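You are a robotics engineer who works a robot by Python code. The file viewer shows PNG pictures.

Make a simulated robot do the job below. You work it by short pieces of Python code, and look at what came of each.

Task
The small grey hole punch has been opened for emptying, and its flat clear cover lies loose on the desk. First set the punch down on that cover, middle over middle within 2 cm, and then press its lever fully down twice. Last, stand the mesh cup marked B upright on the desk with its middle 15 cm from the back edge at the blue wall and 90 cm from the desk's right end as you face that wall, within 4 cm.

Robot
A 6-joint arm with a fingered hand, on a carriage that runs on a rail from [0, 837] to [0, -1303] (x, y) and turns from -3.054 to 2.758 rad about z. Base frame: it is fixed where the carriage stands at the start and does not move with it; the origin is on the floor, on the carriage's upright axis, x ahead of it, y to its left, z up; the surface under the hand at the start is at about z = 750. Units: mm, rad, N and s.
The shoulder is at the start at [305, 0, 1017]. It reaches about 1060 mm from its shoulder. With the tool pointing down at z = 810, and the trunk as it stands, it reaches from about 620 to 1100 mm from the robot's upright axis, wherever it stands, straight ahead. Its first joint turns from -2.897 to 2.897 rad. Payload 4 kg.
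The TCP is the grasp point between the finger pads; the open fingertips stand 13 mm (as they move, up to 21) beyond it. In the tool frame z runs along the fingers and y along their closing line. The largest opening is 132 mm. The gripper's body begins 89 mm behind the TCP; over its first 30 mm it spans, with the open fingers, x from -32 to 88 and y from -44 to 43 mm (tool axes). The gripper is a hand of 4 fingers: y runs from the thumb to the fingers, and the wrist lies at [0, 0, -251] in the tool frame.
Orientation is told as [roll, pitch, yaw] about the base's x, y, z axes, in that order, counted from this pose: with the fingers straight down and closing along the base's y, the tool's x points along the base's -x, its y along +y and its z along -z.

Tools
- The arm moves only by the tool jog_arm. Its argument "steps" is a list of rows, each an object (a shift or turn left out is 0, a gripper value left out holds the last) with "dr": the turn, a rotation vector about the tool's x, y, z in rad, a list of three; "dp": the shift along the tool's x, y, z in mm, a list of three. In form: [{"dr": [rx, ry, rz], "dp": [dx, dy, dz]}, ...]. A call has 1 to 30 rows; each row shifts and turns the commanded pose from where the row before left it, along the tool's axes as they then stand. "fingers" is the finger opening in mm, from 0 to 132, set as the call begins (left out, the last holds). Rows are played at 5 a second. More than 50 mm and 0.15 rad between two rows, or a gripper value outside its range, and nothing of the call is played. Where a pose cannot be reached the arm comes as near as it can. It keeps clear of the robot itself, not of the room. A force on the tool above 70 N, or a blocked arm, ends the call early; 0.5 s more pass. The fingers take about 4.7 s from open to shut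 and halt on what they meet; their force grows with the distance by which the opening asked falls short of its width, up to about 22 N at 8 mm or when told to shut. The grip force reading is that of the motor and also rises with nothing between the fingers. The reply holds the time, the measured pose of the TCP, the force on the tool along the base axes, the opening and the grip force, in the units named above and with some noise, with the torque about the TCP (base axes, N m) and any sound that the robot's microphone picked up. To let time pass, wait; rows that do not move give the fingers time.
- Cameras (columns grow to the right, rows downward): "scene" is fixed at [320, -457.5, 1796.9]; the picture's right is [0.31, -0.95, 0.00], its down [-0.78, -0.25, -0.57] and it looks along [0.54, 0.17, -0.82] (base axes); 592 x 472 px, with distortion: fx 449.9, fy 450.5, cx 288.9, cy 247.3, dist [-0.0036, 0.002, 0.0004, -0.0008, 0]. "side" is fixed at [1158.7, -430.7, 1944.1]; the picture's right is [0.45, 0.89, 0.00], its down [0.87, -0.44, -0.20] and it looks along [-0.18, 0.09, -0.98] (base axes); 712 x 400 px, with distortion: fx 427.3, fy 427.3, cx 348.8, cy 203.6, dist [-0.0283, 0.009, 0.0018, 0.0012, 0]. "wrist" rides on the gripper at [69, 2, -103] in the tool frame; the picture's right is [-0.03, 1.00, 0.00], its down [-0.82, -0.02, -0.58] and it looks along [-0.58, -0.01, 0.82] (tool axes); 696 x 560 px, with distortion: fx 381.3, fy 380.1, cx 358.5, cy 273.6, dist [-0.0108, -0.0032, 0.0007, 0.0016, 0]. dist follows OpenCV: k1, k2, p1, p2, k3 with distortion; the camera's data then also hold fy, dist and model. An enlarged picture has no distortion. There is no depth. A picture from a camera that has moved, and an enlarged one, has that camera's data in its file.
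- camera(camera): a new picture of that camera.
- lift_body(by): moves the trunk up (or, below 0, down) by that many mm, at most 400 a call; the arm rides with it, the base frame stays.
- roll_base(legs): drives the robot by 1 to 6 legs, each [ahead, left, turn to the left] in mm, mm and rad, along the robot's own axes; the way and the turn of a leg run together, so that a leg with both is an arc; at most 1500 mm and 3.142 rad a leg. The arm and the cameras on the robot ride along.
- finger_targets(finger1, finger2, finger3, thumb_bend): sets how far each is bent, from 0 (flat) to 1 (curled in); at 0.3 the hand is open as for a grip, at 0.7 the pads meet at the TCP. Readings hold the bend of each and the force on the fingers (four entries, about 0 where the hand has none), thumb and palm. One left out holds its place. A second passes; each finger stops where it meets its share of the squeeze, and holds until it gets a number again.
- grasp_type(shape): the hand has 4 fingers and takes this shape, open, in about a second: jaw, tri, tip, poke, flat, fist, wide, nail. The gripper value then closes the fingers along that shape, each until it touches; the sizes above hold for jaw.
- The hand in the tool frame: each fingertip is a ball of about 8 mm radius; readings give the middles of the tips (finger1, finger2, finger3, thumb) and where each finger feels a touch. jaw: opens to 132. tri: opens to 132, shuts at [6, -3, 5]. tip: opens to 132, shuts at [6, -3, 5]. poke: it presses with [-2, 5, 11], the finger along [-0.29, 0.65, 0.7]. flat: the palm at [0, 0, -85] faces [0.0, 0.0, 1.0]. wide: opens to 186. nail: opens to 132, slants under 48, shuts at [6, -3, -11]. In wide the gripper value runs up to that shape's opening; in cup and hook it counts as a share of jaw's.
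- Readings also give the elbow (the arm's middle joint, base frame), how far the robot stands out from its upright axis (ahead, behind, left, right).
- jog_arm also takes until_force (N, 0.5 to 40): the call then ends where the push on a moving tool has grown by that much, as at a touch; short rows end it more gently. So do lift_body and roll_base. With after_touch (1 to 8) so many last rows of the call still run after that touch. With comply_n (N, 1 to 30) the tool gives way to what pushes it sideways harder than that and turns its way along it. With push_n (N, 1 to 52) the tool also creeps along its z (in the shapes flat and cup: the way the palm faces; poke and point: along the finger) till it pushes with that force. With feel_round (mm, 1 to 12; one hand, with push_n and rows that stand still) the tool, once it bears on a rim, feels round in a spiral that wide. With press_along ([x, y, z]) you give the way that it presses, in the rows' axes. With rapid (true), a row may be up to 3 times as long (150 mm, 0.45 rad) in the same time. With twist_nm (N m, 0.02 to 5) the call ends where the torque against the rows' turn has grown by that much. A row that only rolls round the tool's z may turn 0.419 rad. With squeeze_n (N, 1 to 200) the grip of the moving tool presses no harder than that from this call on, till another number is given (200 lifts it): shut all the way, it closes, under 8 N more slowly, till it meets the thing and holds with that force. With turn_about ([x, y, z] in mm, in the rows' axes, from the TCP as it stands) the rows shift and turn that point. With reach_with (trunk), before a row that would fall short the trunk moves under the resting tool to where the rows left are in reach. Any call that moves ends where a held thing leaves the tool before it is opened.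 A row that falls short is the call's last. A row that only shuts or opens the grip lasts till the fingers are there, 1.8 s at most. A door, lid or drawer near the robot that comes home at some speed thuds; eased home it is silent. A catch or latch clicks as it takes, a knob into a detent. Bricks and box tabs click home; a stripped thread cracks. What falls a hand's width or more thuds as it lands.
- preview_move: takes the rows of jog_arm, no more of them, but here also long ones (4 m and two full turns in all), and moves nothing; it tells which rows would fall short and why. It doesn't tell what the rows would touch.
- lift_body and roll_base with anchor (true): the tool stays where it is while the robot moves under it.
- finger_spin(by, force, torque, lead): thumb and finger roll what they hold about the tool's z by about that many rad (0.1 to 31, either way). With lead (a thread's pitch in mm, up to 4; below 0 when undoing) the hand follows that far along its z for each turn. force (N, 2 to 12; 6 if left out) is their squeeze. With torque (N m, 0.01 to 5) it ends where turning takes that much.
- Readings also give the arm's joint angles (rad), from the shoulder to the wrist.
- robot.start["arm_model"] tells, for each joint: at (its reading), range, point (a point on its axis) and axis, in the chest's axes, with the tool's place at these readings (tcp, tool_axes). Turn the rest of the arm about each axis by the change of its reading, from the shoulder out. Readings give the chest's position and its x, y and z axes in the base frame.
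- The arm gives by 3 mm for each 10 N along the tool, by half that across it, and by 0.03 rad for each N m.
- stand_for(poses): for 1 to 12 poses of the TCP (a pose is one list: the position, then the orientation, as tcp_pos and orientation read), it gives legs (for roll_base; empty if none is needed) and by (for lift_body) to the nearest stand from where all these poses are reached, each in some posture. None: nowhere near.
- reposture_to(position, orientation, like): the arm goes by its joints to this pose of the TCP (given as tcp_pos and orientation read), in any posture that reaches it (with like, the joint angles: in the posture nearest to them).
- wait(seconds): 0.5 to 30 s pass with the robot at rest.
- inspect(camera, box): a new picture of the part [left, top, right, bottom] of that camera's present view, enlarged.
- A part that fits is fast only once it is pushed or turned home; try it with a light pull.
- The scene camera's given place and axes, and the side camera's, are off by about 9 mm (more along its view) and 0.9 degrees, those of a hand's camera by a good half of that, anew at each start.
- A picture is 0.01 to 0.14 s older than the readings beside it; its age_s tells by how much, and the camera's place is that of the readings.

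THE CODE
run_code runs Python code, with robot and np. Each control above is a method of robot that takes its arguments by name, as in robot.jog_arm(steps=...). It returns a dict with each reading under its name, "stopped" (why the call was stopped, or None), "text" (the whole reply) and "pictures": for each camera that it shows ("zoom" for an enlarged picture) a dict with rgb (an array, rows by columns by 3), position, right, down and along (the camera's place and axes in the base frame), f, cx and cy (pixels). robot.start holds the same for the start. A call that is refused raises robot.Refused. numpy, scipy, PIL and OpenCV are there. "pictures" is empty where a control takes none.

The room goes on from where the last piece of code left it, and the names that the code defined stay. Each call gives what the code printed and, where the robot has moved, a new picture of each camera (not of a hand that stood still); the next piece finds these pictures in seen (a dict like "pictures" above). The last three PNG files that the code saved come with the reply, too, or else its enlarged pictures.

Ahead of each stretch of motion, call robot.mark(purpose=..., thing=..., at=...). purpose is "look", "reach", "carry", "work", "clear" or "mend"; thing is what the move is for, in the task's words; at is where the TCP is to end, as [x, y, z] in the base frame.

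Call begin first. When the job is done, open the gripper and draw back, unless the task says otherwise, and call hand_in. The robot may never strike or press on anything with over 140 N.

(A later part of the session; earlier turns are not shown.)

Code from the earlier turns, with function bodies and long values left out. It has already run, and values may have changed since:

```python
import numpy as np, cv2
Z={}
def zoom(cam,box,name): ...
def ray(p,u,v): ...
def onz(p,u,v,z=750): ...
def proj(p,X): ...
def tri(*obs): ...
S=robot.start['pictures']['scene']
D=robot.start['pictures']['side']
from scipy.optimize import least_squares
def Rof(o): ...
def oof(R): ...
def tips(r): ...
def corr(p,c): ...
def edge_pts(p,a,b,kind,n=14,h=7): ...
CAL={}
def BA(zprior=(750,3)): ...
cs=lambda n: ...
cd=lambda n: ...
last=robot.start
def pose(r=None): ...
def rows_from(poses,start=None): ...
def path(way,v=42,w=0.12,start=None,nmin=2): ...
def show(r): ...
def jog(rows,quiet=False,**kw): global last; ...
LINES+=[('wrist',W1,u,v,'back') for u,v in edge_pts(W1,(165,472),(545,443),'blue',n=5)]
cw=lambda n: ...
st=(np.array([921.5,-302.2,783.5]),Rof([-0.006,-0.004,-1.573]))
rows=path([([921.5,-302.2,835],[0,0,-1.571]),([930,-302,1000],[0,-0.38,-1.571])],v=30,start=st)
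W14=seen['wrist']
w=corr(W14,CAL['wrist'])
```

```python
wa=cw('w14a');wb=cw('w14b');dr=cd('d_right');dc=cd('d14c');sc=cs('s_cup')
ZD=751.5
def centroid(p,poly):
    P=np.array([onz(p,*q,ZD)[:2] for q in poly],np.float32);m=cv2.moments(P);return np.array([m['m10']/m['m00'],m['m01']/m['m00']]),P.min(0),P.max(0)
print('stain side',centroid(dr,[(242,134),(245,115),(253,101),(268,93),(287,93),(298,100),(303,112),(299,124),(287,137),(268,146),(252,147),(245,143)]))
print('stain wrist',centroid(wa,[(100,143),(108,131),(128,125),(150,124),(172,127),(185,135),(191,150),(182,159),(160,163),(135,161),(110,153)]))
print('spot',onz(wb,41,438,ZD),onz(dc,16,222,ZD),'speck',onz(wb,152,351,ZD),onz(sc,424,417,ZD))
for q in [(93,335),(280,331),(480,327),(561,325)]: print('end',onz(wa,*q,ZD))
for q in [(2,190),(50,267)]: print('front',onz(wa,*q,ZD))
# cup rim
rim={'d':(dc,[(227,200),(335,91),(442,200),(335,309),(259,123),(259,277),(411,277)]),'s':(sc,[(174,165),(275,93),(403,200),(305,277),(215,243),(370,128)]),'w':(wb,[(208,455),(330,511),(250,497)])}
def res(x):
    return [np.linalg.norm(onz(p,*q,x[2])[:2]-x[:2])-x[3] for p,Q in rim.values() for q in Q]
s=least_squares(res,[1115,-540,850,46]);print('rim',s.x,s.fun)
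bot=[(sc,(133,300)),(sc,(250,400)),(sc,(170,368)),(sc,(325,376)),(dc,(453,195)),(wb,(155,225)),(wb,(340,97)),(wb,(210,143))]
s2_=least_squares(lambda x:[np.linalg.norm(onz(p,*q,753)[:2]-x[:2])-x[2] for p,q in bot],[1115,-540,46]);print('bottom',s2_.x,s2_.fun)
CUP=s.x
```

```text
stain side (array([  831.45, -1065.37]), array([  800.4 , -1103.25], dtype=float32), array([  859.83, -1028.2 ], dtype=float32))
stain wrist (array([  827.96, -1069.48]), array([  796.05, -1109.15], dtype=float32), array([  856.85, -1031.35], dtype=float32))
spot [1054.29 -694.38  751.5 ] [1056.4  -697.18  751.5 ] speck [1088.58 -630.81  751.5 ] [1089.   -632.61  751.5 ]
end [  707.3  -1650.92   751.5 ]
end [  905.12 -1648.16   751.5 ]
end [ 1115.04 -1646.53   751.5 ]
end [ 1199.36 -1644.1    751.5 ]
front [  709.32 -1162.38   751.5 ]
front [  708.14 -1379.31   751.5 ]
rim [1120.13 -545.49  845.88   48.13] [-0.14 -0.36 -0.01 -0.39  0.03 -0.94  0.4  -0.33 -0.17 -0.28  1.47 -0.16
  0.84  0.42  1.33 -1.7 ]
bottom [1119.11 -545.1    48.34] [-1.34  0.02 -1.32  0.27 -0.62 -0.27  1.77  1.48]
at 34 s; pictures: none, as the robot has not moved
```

```python
robot.mark(purpose='reach',thing='mesh cup marked B',at=[1118,-545,815])
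last=robot.roll_base(legs=[[0,-350,0]]);show(last);r15=last
zoom('wrist',[250,290,490,460],'w15a');zoom('side',[320,160,390,205],'d15p');zoom('side',[0,255,130,345],'d15r');None
```

```text
stopped None
time_s 35.9
tcp_pos [927.5, -653.6, 1000.3]
orientation [0.003, -0.378, -1.575]
force [0.0, -0.1, -0.2]
ft_torque [-0.02, 0.03, 0.01]
gripper_width 131.5
grip_force 0.1
finger forces [0.0, 0.0, 0.1, 0.0, 0.0, 0.0]
fingertips [[18.5, 74.3, 4.9], [-18.7, 73.7, 5.3], [-18.1, -73.7, 4.7], [18.0, -74.0, 5.3]]
joint angles [0.323, 0.656, 0.0, 1.274, -0.398, 1.115, -0.162]
robot x, y, heading [1.4, -350.2, -0.006]
w15a (562, 696, 3) {'position': array([ 929.6, -548.8, 1068.8]), 'right': array([ 1.  , -0.03,  0.01]), 'down': array([-0.03, -0.55,  0.84]), 'along': array([-0.01, -0.84, -0.55]), 'f': 1102.5, 'cx': 315.4, 'cy': -14.3, 'age_s': 0.043}
d15p (398, 712, 3) {'position': array([1158.7, -430.7, 1944.1]), 'right': array([0.45, 0.89, 0.  ]), 'down': array([ 0.87, -0.44, -0.2 ]), 'along': array([-0.18,  0.09, -0.98]), 'f': 3770.6, 'cx': 301.5, 'cy': 384.9, 'age_s': 0.097}
d15r (398, 712, 3) {'position': array([1158.7, -430.7, 1944.1]), 'right': array([0.45, 0.89, 0.  ]), 'down': array([ 0.87, -0.44, -0.2 ]), 'along': array([-0.18,  0.09, -0.98]), 'f': 1852.3, 'cx': 1604.8, 'cy': -223.6, 'age_s': 0.097}
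at 36 s; pictures: scene, wrist, side, w15a.png, d15p.png, d15r.png
```

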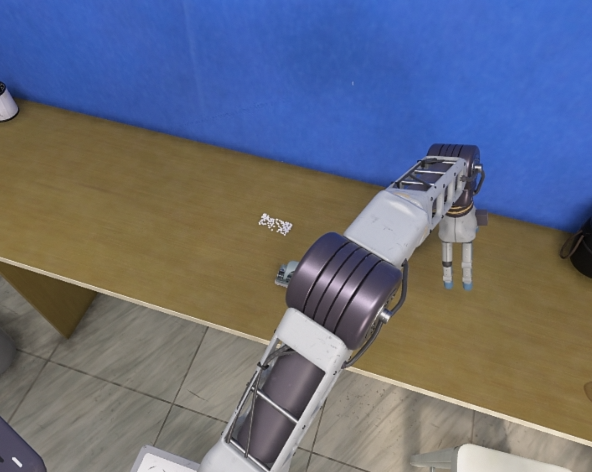

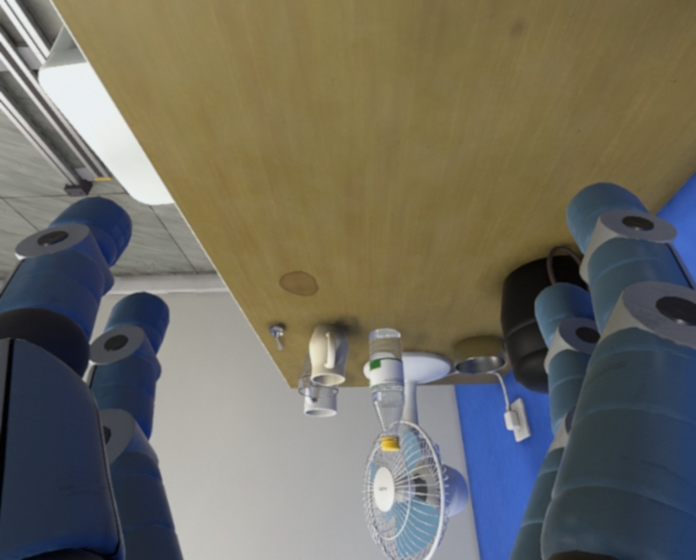

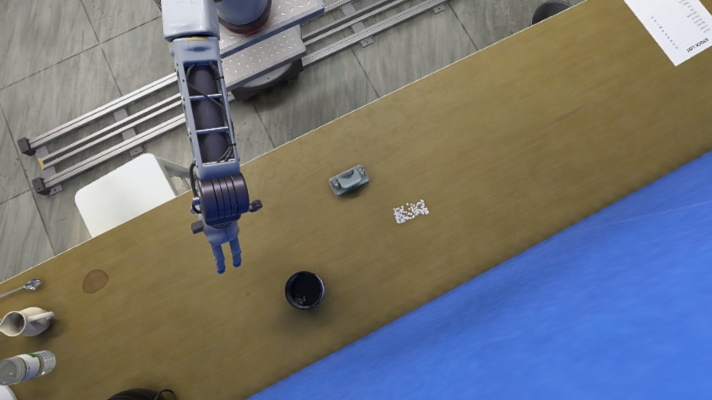

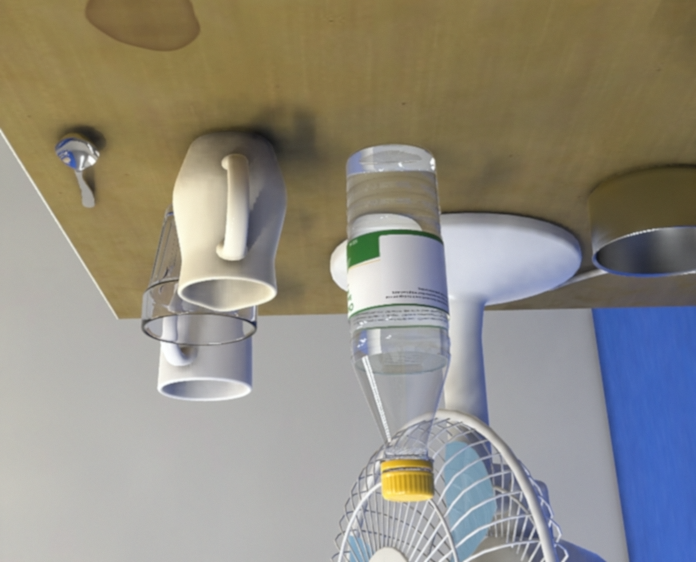

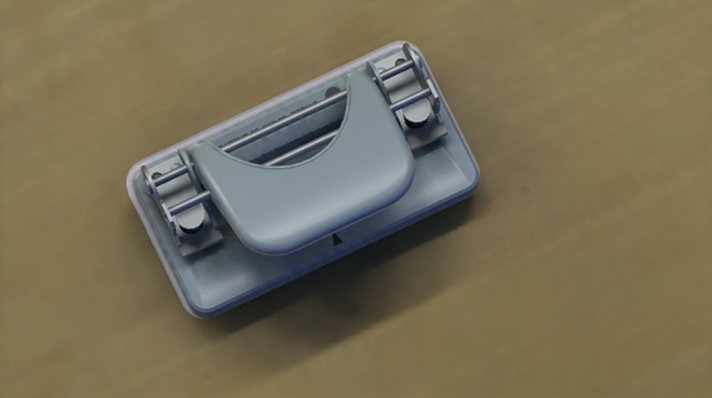

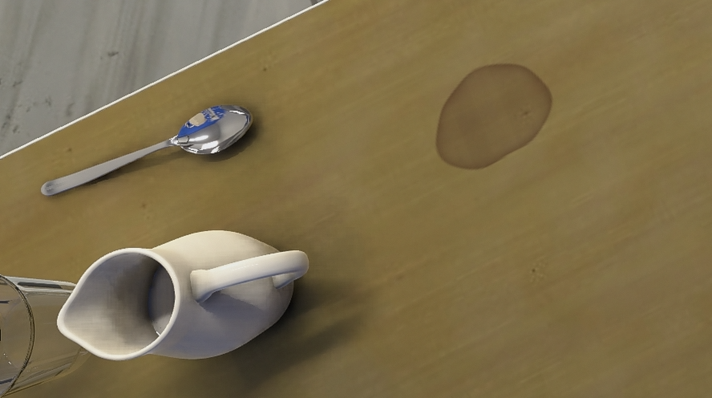

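```python
W15=seen['wrist'];w15=cw('w15a');d15=cd('d15r');w15f=corr(W15,CAL['wrist'])
for q in [(118,319),(300,315),(592,308)]: print('end',onz(w15,*q,ZD))
print('stain far',onz(w15,160,51,ZD),'spot',onz(w15f,518,26,ZD))
print('spoon tip',tri((w15,88,207),(d15,41,191)),tri((wa,81,259),(d15,41,191)))
print('jug spout',tri((w15,212,310),(d15,57,323)),tri((wa,207,364),(d15,57,323)))
def res(x):
    c=CAL['wrist']+x[:6];r=list(x[:3]/2)+list(x[3:6]/0.005)+list(x[7:10]/0.002)
    c2=c+np.r_[0,0,0,x[7:10]]
    A,Ab,B,Bf=corr(Z['w14a'],c),corr(Z['w14b'],c),corr(Z['w15a'],c2),corr(W15,c2)
    for q in [(93,335),(280,331),(561,325)]: r.append((onz(A,*q,ZD)[1]-x[6])/6)
    for q in [(118,319),(300,315),(592,308)]: r.append((onz(B,*q,ZD)[1]-x[6])/4)
    r+=[(onz(A,150,163,ZD)[1]+1103.3)/3,(onz(B,160,51,ZD)[1]+1103.3)/3,(onz(A,93,335,ZD)[0]-713)/3,(onz(B,118,319,ZD)[0]-713)/3]
    r+=list((onz(Ab,41,438,ZD)[:2]-[1056.4,-697.2])/2)+list((onz(Bf,518,26,ZD)[:2]-[1056.4,-697.2])/2)
    return r
s=least_squares(res,np.r_[np.zeros(6),-1635,0,0,0],x_scale='jac');print(s.x[:3],np.degrees(s.x[3:6]),'END',s.x[6],np.sqrt(np.linalg.inv(s.jac.T@s.jac)[6,6]),s.cost)
YEND=s.x[6]
Sc,Dc=corr(S,CAL['scene']),corr(D,CAL['side'])
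print('back edge',[onz(corr(p,CAL[c]),u,v,ZD)[:2] for c,p,u,v,nm in LINES if nm=='back' and onz(p,u,v)[1]<-450])
og=[0,-0.4,-0.2];Rg=Rof(og);G=np.array([1118,-545,814.])
pre=G-Rg[:,2]*75
rows=path([([1040,-560,960],[0,-0.4,-0.45]),(pre,og)],w=0.13)
print(len(rows),robot.preview_move(steps=rows+rows_from([(G,Rg),(G+[30,0,40],Rg),(G+[30,0,0],Rg)],(pre,Rg)))['text'])
```

```text
end [  709.29 -1642.7    751.5 ]
end [  890.14 -1641.92   751.5 ]
end [ 1177.21 -1638.68   751.5 ]
stain far [  831.46 -1102.92   751.5 ] spot [1054.23 -692.54  751.5 ]
spoon tip (array([  744.66, -1334.76,   754.17]), [2.064565816216441, 2.064565816216612]) (array([  745.33, -1332.84,   756.99]), [2.3372940800149786, 2.3372940800150634])
jug spout (array([  850.61, -1278.31,   849.69]), [4.428693312731889, 4.428693312731576]) (array([  856.49, -1273.37,   855.44]), [0.29600669500963434, 0.2960066950097309])
[0.72 1.81 1.95] [0.13 0.13 0.15] END -1637.7337023188613 6.703520080305574 2.4833062005020636
back edge [array([1300.46, -525.93]), array([1301.43, -751.91]), array([1299.97, -966.63]), array([1300.07, -758.4 ]), array([1298.69, -570.91])]
13 every row is in reach
fingertips at the last pose, as now bent (base frame): [[1149.0, -468.0, 802.0], [1181.0, -475.0, 817.0], [1152.0, -620.0, 816.0], [1120.0, -613.0, 802.0]]
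at 36 s; pictures: scene, wrist, side
```

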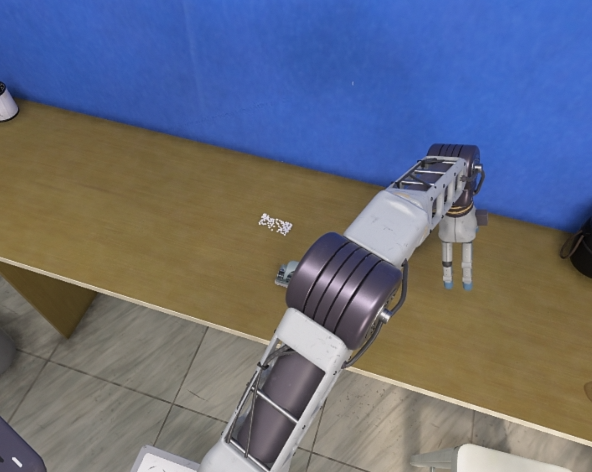

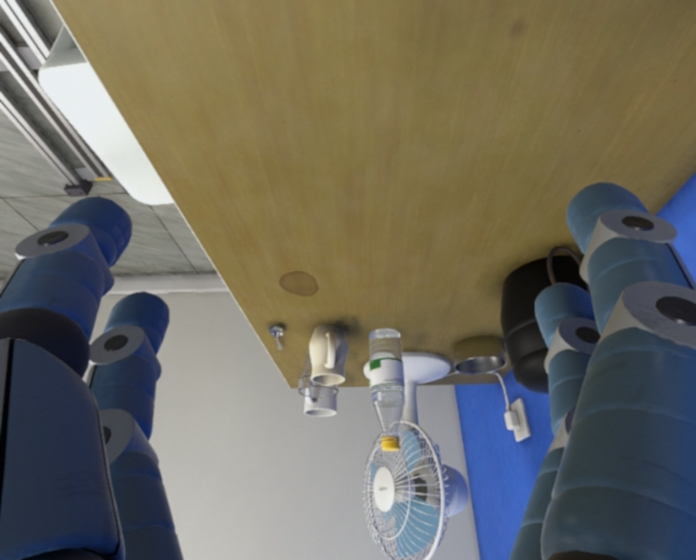

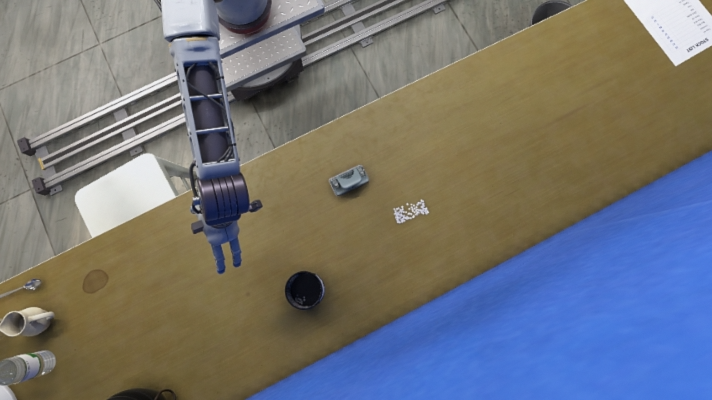

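```python
robot.mark(purpose='reach',thing='mesh cup marked B',at=[float(t) for t in G])
jog(rows);r16=last
zoom('side',[255,225,355,325],'d16');None
```

```text
stopped None
time_s 39.0
tcp_pos [1090.2, -537.4, 882.5]
orientation [0.001, -0.397, -0.205]
force [0.1, 0.3, -0.8]
ft_torque [0.02, 0.01, -0.01]
gripper_width 131.5
grip_force 0.1
finger forces [0.0, 0.0, 0.1, 0.0, 0.1, 0.0]
fingertips [[18.5, 74.3, 4.9], [-18.7, 73.7, 5.3], [-18.4, -73.9, 6.1], [18.0, -74.0, 5.3]]
joint angles [0.236, 0.901, 0.0, 1.14, 0.023, 0.705, -1.618]
robot x, y, heading [-1.1, -351.8, 0.002]
* joints allow a turn about the tool's z of [4.538, -1.396]
d16 (398, 712, 3) {'position': array([1158.7, -430.7, 1944.1]), 'right': array([0.45, 0.89, 0.  ]), 'down': array([ 0.87, -0.44, -0.2 ]), 'along': array([-0.18,  0.09, -0.98]), 'f': 1694.8, 'cx': 530.5, 'cy': -85.1, 'age_s': 0.117}
at 39 s; pictures: scene, wrist, side, d16.png
```

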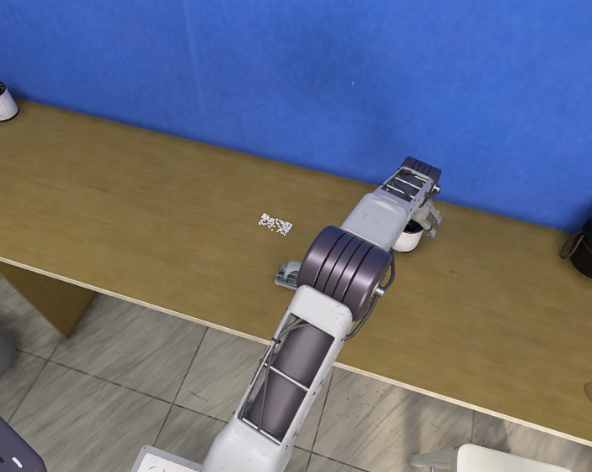

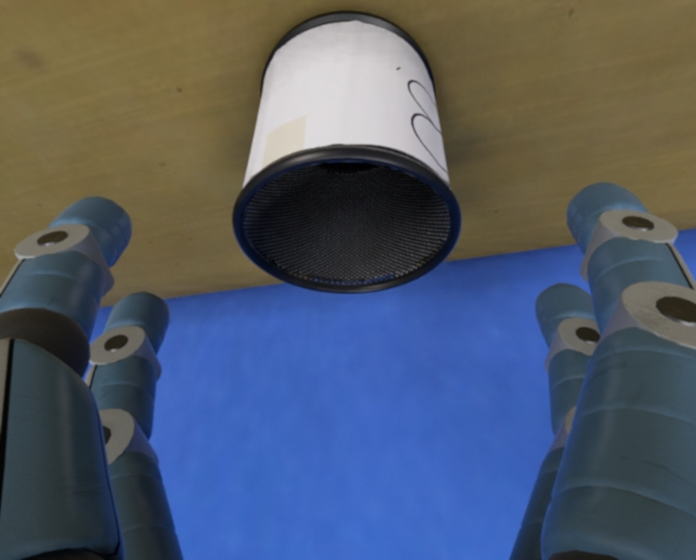

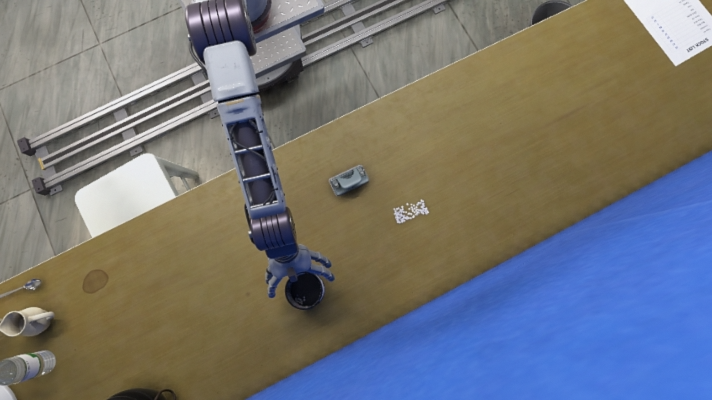

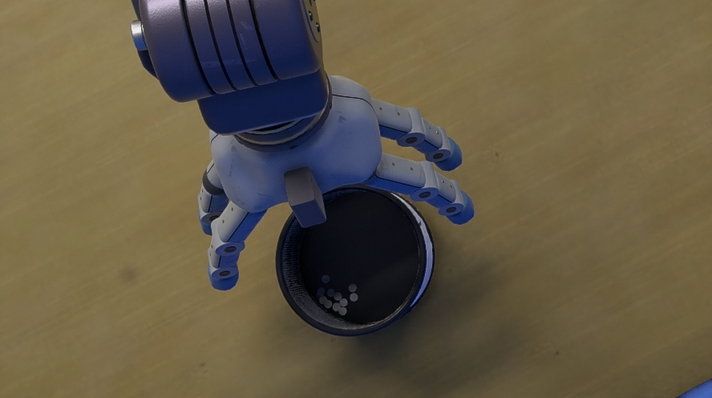

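```python
w=corr(seen['wrist'],CAL['wrist'])
Q=[(233,220),(461,215),(348,293),(345,145),(270,274),(425,273)]
s=least_squares(lambda x:[np.linalg.norm(onz(w,*q,844.5)[:2]-x[:2])-x[2] for q in Q],[1120,-545,48]);print(s.x,s.fun)
print('back',onz(w,200,295,ZD),onz(w,520,252,ZD))
c=(s.x[:2]+CUP[:2])/2
assert np.linalg.norm(s.x[:2]-CUP[:2])<8
G=np.r_[c-2*np.array([np.cos(.2),-np.sin(.2)]),816]
robot.mark(purpose='reach',thing='mesh cup marked B',at=[float(t) for t in G])
jog(path([(G,og)],v=22),fingers=120,quiet=True);print(last['stopped'],last['tcp_pos'],last['force'])
if last['stopped'] is None:
    jog([{}]*2,fingers=70,squeeze_n=10)
r17=last
zoom('side',[255,225,355,325],'d17');None
```

```text
[1118.65 -544.4    49.22] [-1.16 -0.66  1.07  1.27  0.05 -0.57]
back [1298.7  -753.86  751.5 ] [1297.22 -431.39  751.5 ]
None [1119.6, -545.7, 816.1] [-0.1, -0.1, 0.2]
stopped None
time_s 42.1
tcp_pos [1119.4, -545.6, 815.8]
orientation [-0.004, -0.408, -0.196]
force [0.9, -0.1, 0.1]
ft_torque [-0.01, 0.0, -0.03]
gripper_width 82.0
grip_force 9.8
finger forces [7.8, 7.7, 9.3, 0.0, 5.9, 0.0]
fingertips [[18.7, 46.4, 4.9], [-17.7, 46.2, 4.9], [-17.5, -50.1, 4.6], [18.0, -52.0, 5.8]]
joint angles [0.237, 1.051, 0.0, 1.021, 0.026, 0.663, -1.632]
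robot x, y, heading [-1.1, -351.8, 0.002]
* mean force [0.05, 0.04, -0.01]
* touch [[17.6, 41.4, 4.8], [-15.9, 41.8, 4.6], [-17.2, -45.3, 5.1], [16.0, -46.9, 5.7]]
* joints allow a turn about the tool's z of [4.538, -1.396]
d17 (398, 712, 3) {'position': array([1158.7, -430.7, 1944.1]), 'right': array([0.45, 0.89, 0.  ]), 'down': array([ 0.87, -0.44, -0.2 ]), 'along': array([-0.18,  0.09, -0.98]), 'f': 1694.8, 'cx': 530.5, 'cy': -85.1, 'age_s': 0.122}
at 42 s; pictures: scene, wrist, side, d17.png
```

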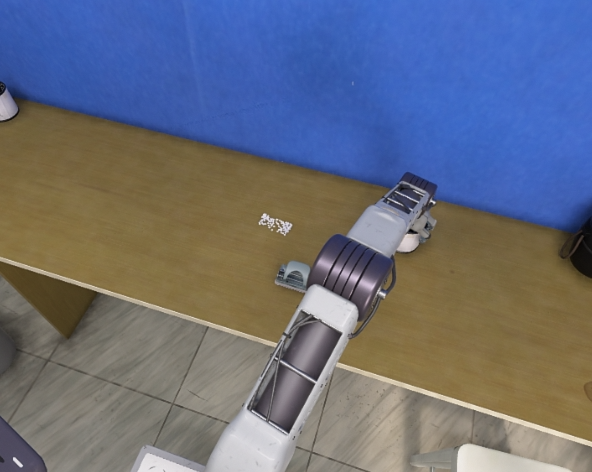

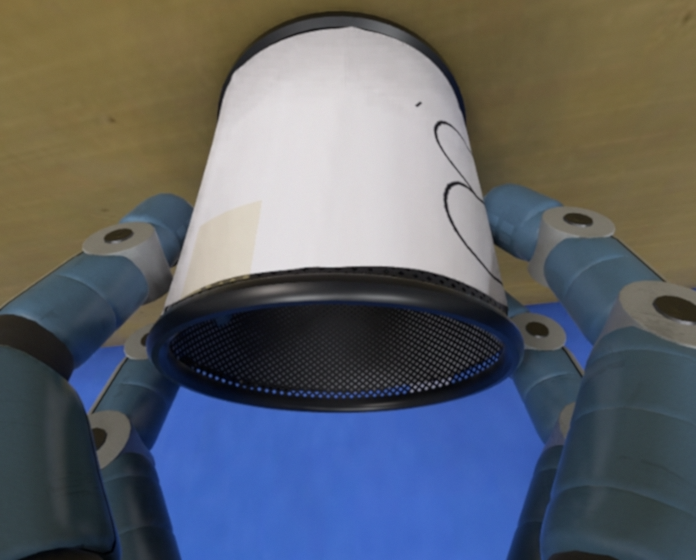

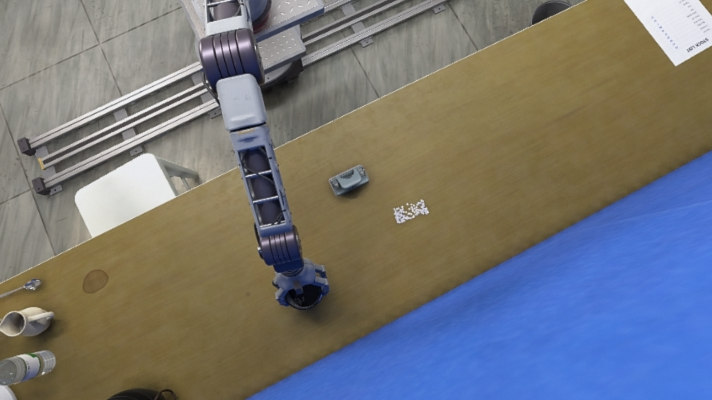

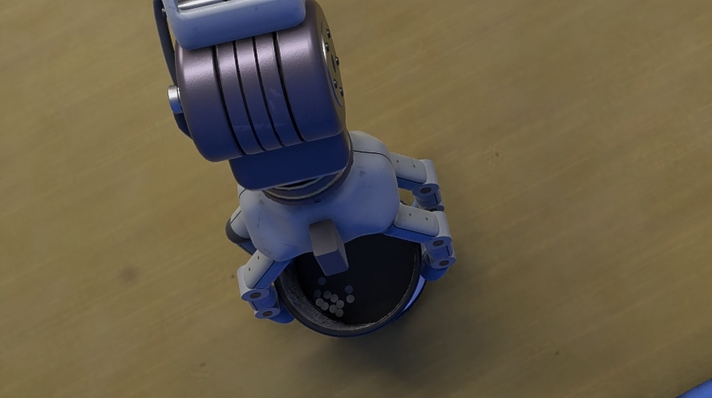

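```python
p,R=pose();o=last['orientation']
robot.mark(purpose='carry',thing='mesh cup marked B',at=[1148.5,-735.5,816])
jog(path([(p+[3,0,18],o),(p+[29,0,30],o)],v=18))
if last['stopped'] is None and last['gripper_width']>75:
    last=robot.roll_base(legs=[[0,float(-735.5-last['tcp_pos'][1]),0]]);show(last)
zoom('side',[185,255,315,375],'d18');None
```

```text
stopped None
time_s 43.5
tcp_pos [1145.8, -546.2, 848.0]
orientation [-0.004, -0.408, -0.196]
force [-0.4, -0.3, -0.6]
ft_torque [-0.02, -0.01, 0.02]
gripper_width 81.9
grip_force 10.0
finger forces [7.7, 7.5, 9.3, 0.0, 5.8, 0.1]
fingertips [[18.7, 46.4, 4.9], [-17.7, 46.2, 4.9], [-17.5, -50.1, 4.6], [18.0, -52.0, 5.8]]
joint angles [0.229, 1.108, 0.0, 0.815, 0.017, 0.812, -1.616]
robot x, y, heading [-1.1, -351.8, 0.002]
* touch [[17.1, 41.5, 5.6], [-15.2, 41.2, 4.2], [-16.9, -44.7, 5.5], [15.9, -46.5, 5.9]]
* joints allow a turn about the tool's z of [4.538, -1.396]
stopped None
time_s 45.1
tcp_pos [1146.7, -731.4, 847.8]
orientation [-0.004, -0.409, -0.195]
force [0.8, -0.7, -0.3]
ft_torque [0.02, 0.0, 0.0]
gripper_width 81.9
grip_force 10.1
finger forces [7.6, 7.5, 9.3, 0.0, 5.8, 0.1]
fingertips [[18.7, 46.4, 4.9], [-17.7, 46.2, 4.9], [-17.5, -50.1, 4.6], [18.0, -52.0, 5.8]]
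joint angles [0.229, 1.107, 0.0, 0.819, 0.017, 0.808, -1.616]
robot x, y, heading [0.6, -533.1, -0.002]
* touch [[17.3, 42.4, 5.8], [-15.6, 41.2, 4.0], [-16.6, -45.1, 5.3], [16.5, -47.3, 5.7]]
d18 (398, 712, 3) {'position': array([1158.7, -430.7, 1944.1]), 'right': array([0.45, 0.89, 0.  ]), 'down': array([ 0.87, -0.44, -0.2 ]), 'along': array([-0.18,  0.09, -0.98]), 'f': 1404.1, 'cx': 682.9, 'cy': -169.0, 'age_s': 0.084}
at 45 s; pictures: scene, wrist, side, d18.png
```

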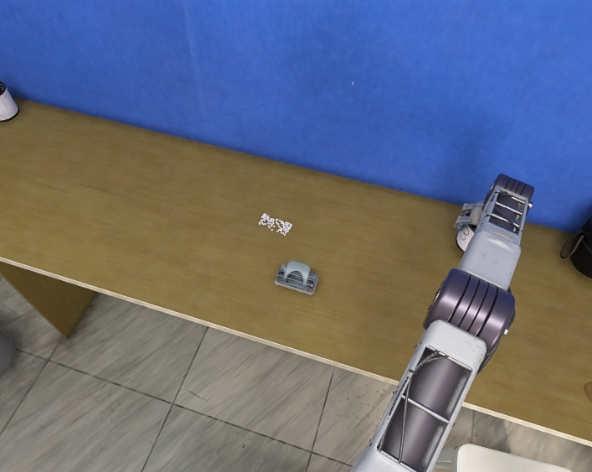

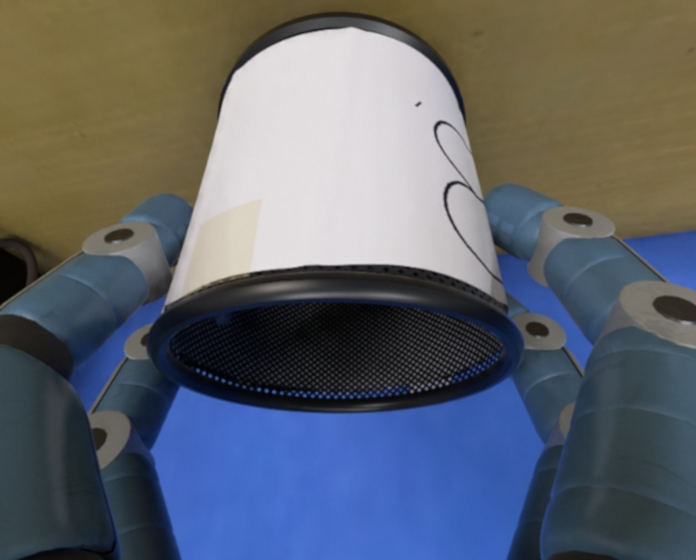

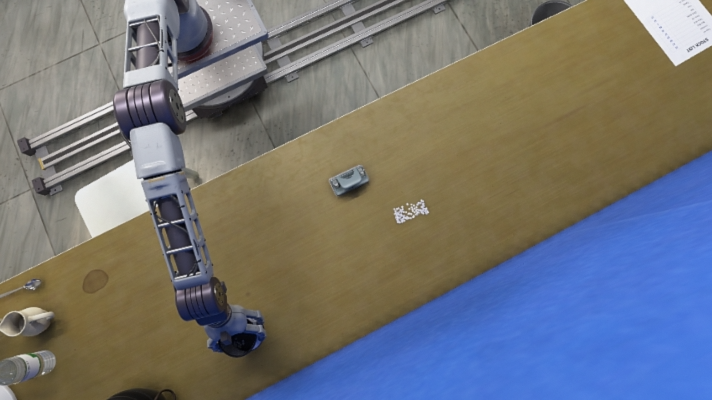

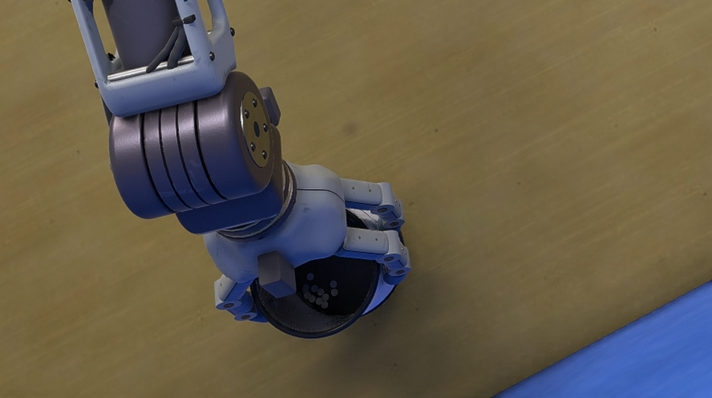

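```python
p,R=pose()
steps=[np.array([.3,-.8,-5.2])]*5+[np.array([0,0,-2.])]*6
jog([{'dp':[float(t) for t in R.T@d]} for d in steps],until_force=3)
```

```text
stopped stopped in row 9: the force on the tool changed by as much as was asked; the commanded pose now lies on the row's line, as far along as the tool got
time_s 47.6
tcp_pos [1148.1, -737.0, 816.0]
orientation [-0.004, -0.408, -0.196]
force [0.6, -0.1, 0.4]
ft_torque [0.02, 0.02, -0.03]
gripper_width 81.8
grip_force 9.8
finger forces [7.8, 7.7, 9.3, 0.1, 6.2, 0.0]
fingertips [[18.7, 46.4, 4.9], [-17.7, 46.2, 4.9], [-17.5, -50.1, 4.6], [18.0, -52.0, 5.8]]
joint angles [0.234, 1.15, 0.0, 0.812, 0.021, 0.773, -1.623]
robot x, y, heading [0.6, -540.5, -0.005]
* touch [[17.1, 41.7, 5.7], [-15.2, 40.4, 3.1], [-17.0, -44.3, 5.4], [15.9, -46.9, 5.1]]
* joints allow a turn about the tool's z of [4.538, -1.396]
* stopped in row 9 the force on the tool changed by as much as was asked; the commanded pose now lies on the row's line, as far along as the tool got
at 48 s; pictures: scene, wrist, side
```

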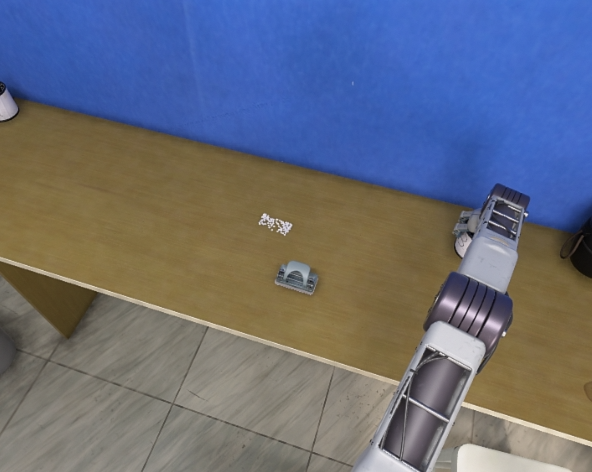

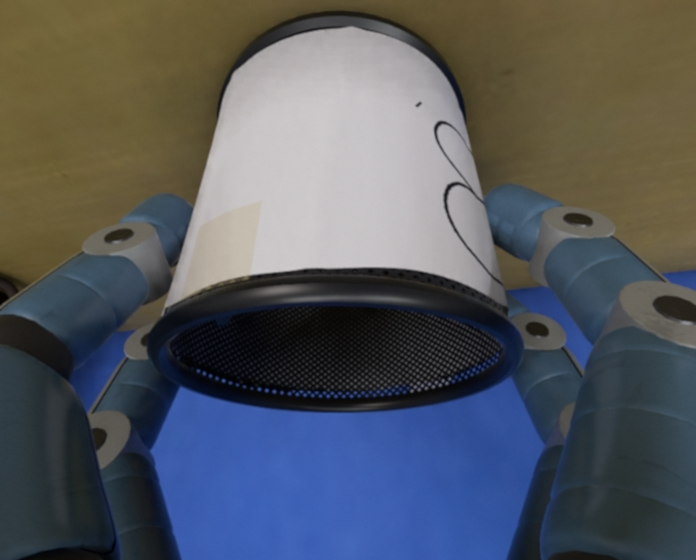

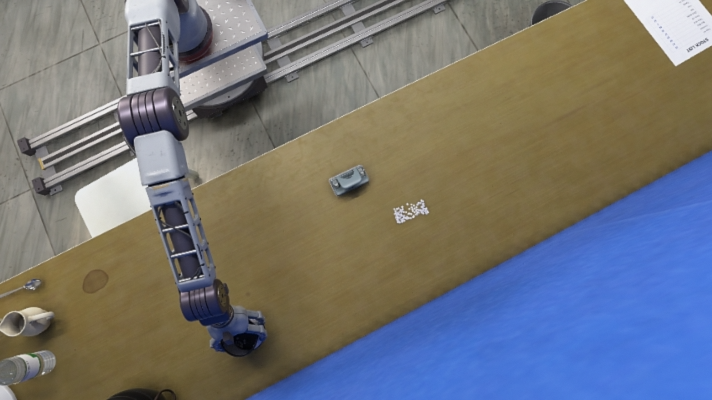

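```python
p,R=pose();o=last['orientation']
E=np.array([1030,-712,960.])
robot.mark(purpose='clear',thing='mesh cup marked B',at=[float(t) for t in E])
jog([{}],fingers=130,squeeze_n=200,quiet=True);print(last['gripper_width'],last['finger forces'])
jog(path([(p-R[:,2]*80,o),(E,o)],v=30))
zoom('side',[200,300,300,400],'dF');zoom('scene',[265,250,330,300],'sF');zoom('scene',[430,190,530,275],'sFc');None
```

```text
130.5 [0.0, 0.1, 0.0, 0.0, 0.0, 0.0]
stopped None
time_s 51.5
tcp_pos [1031.1, -711.5, 961.6]
orientation [-0.004, -0.409, -0.195]
force [-0.2, 0.7, -0.6]
ft_torque [0.03, -0.01, -0.03]
gripper_width 130.5
grip_force 0.2
finger forces [0.1, 0.0, 0.0, 0.0, 0.0, 0.0]
fingertips [[18.0, 73.2, 4.9], [-17.8, 73.0, 5.0], [-18.2, -72.7, 5.1], [19.2, -73.3, 5.6]]
joint angles [0.239, 0.663, 0.0, 1.379, 0.026, 0.691, -1.634]
robot x, y, heading [0.6, -540.5, -0.005]
* joints allow a turn about the tool's z of [4.538, -1.396]
dF (398, 712, 3) {'position': array([1158.7, -430.7, 1944.1]), 'right': array([0.45, 0.89, 0.  ]), 'down': array([ 0.87, -0.44, -0.2 ]), 'along': array([-0.18,  0.09, -0.98]), 'f': 1679.3, 'cx': 746.9, 'cy': -379.2, 'age_s': 0.088}
sF (476, 592, 3) {'position': array([ 320. , -457.5, 1796.9]), 'right': array([ 0.31, -0.95,  0.  ]), 'down': array([-0.78, -0.25, -0.57]), 'along': array([ 0.54,  0.17, -0.82]), 'f': 4099.9, 'cx': 217.6, 'cy': -14.1, 'age_s': 0.099}
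sFc (476, 592, 3) {'position': array([ 320. , -457.5, 1796.9]), 'right': array([ 0.31, -0.95,  0.  ]), 'down': array([-0.78, -0.25, -0.57]), 'along': array([ 0.54,  0.17, -0.82]), 'f': 2518.0, 'cx': -775.6, 'cy': 321.2, 'age_s': 0.099}
at 52 s; pictures: scene, wrist, side, dF.png, sF.png, sFc.png
```

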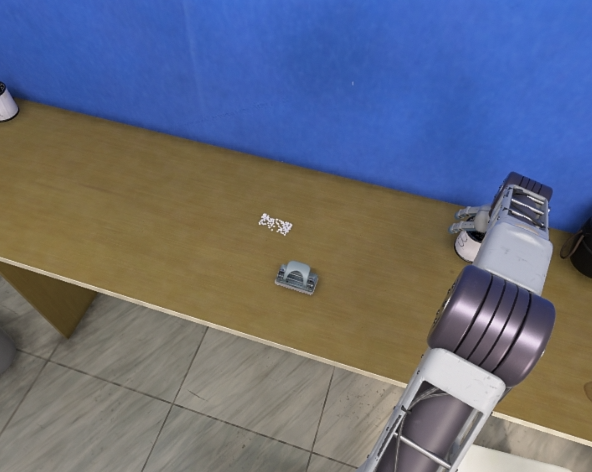

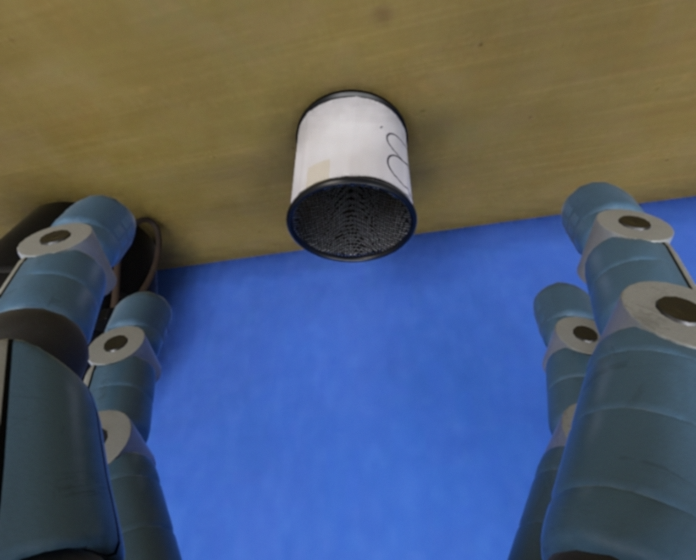

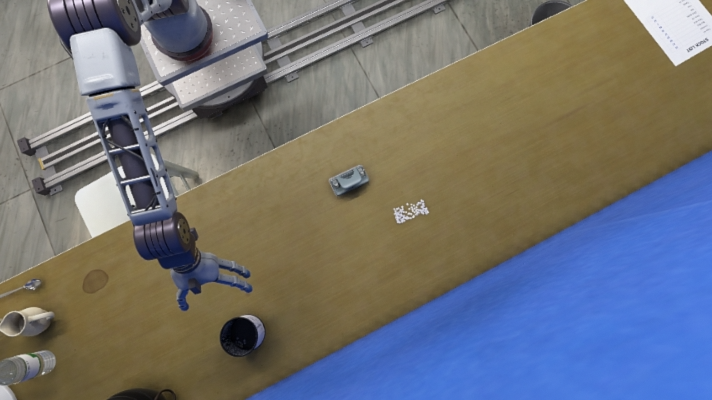

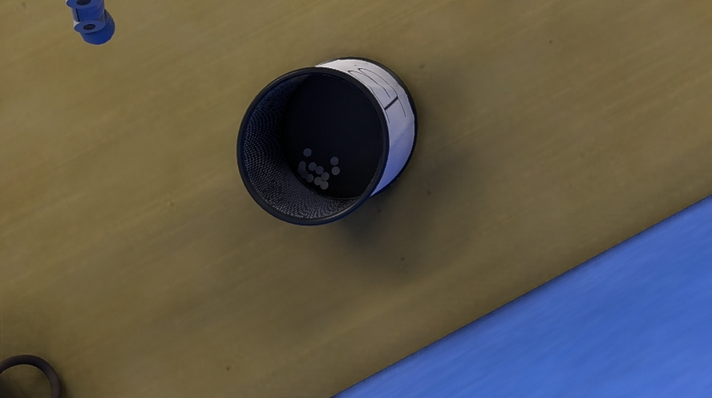

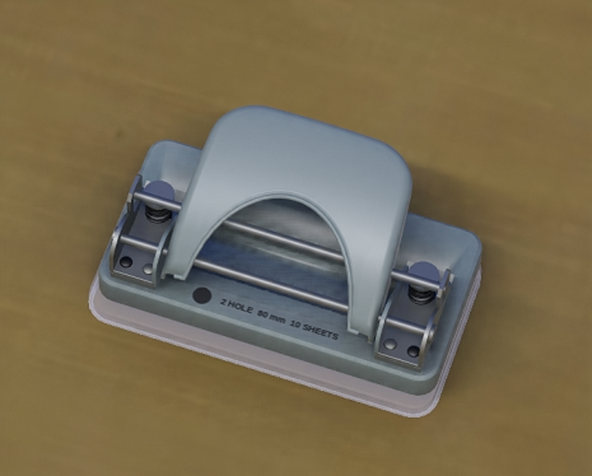

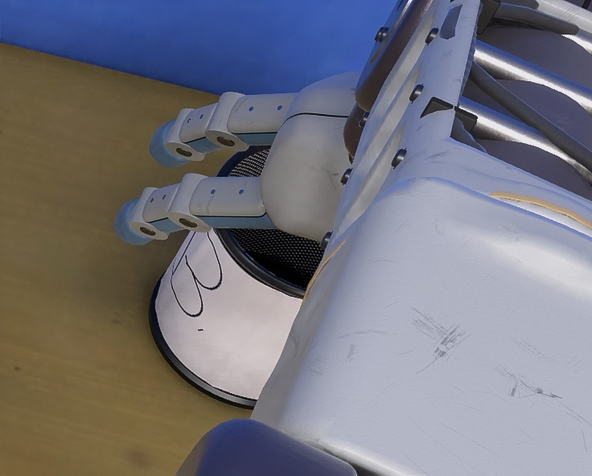

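```python
d=cd('dF');Q=[(237,148),(313,67),(389,143),(312,225),(259,202),(367,90)]
s=least_squares(lambda x:[np.linalg.norm(onz(d,*q,845.9)[:2]-x[:2])-x[2] for q in Q],[1150,-738,48]);print(s.x,s.fun)
xb=np.mean([onz(d,335,396,ZD)[0],onz(d,710,196,ZD)[0]]);print('from back',xb-s.x[0],'from right end',s.x[1]-YEND)
a=cs('sF');print('cover front',onz(a,250,369,751.5),'punch front',onz(a,255,349,756),'pdot',onz(a,201,296,763.5),'pdot after set-down',onz(cs('s8z'),246,358,763.5))
```

```text
[1149.39 -739.44   47.67] [ 0.31  0.32  0.33  0.32 -0.63 -0.65]
from back 152.33953134698004 from right end 898.2921429798149
cover front [ 867.38 -301.44  751.5 ] punch front [ 871.7  -301.49  756.  ] pdot [ 879.4 -282.5  763.5] pdot after set-down [ 879.34 -282.73  763.5 ]
at 52 s; pictures: none, as the robot has not moved
```

Request:
hand_in()

```text
Handed in.
```

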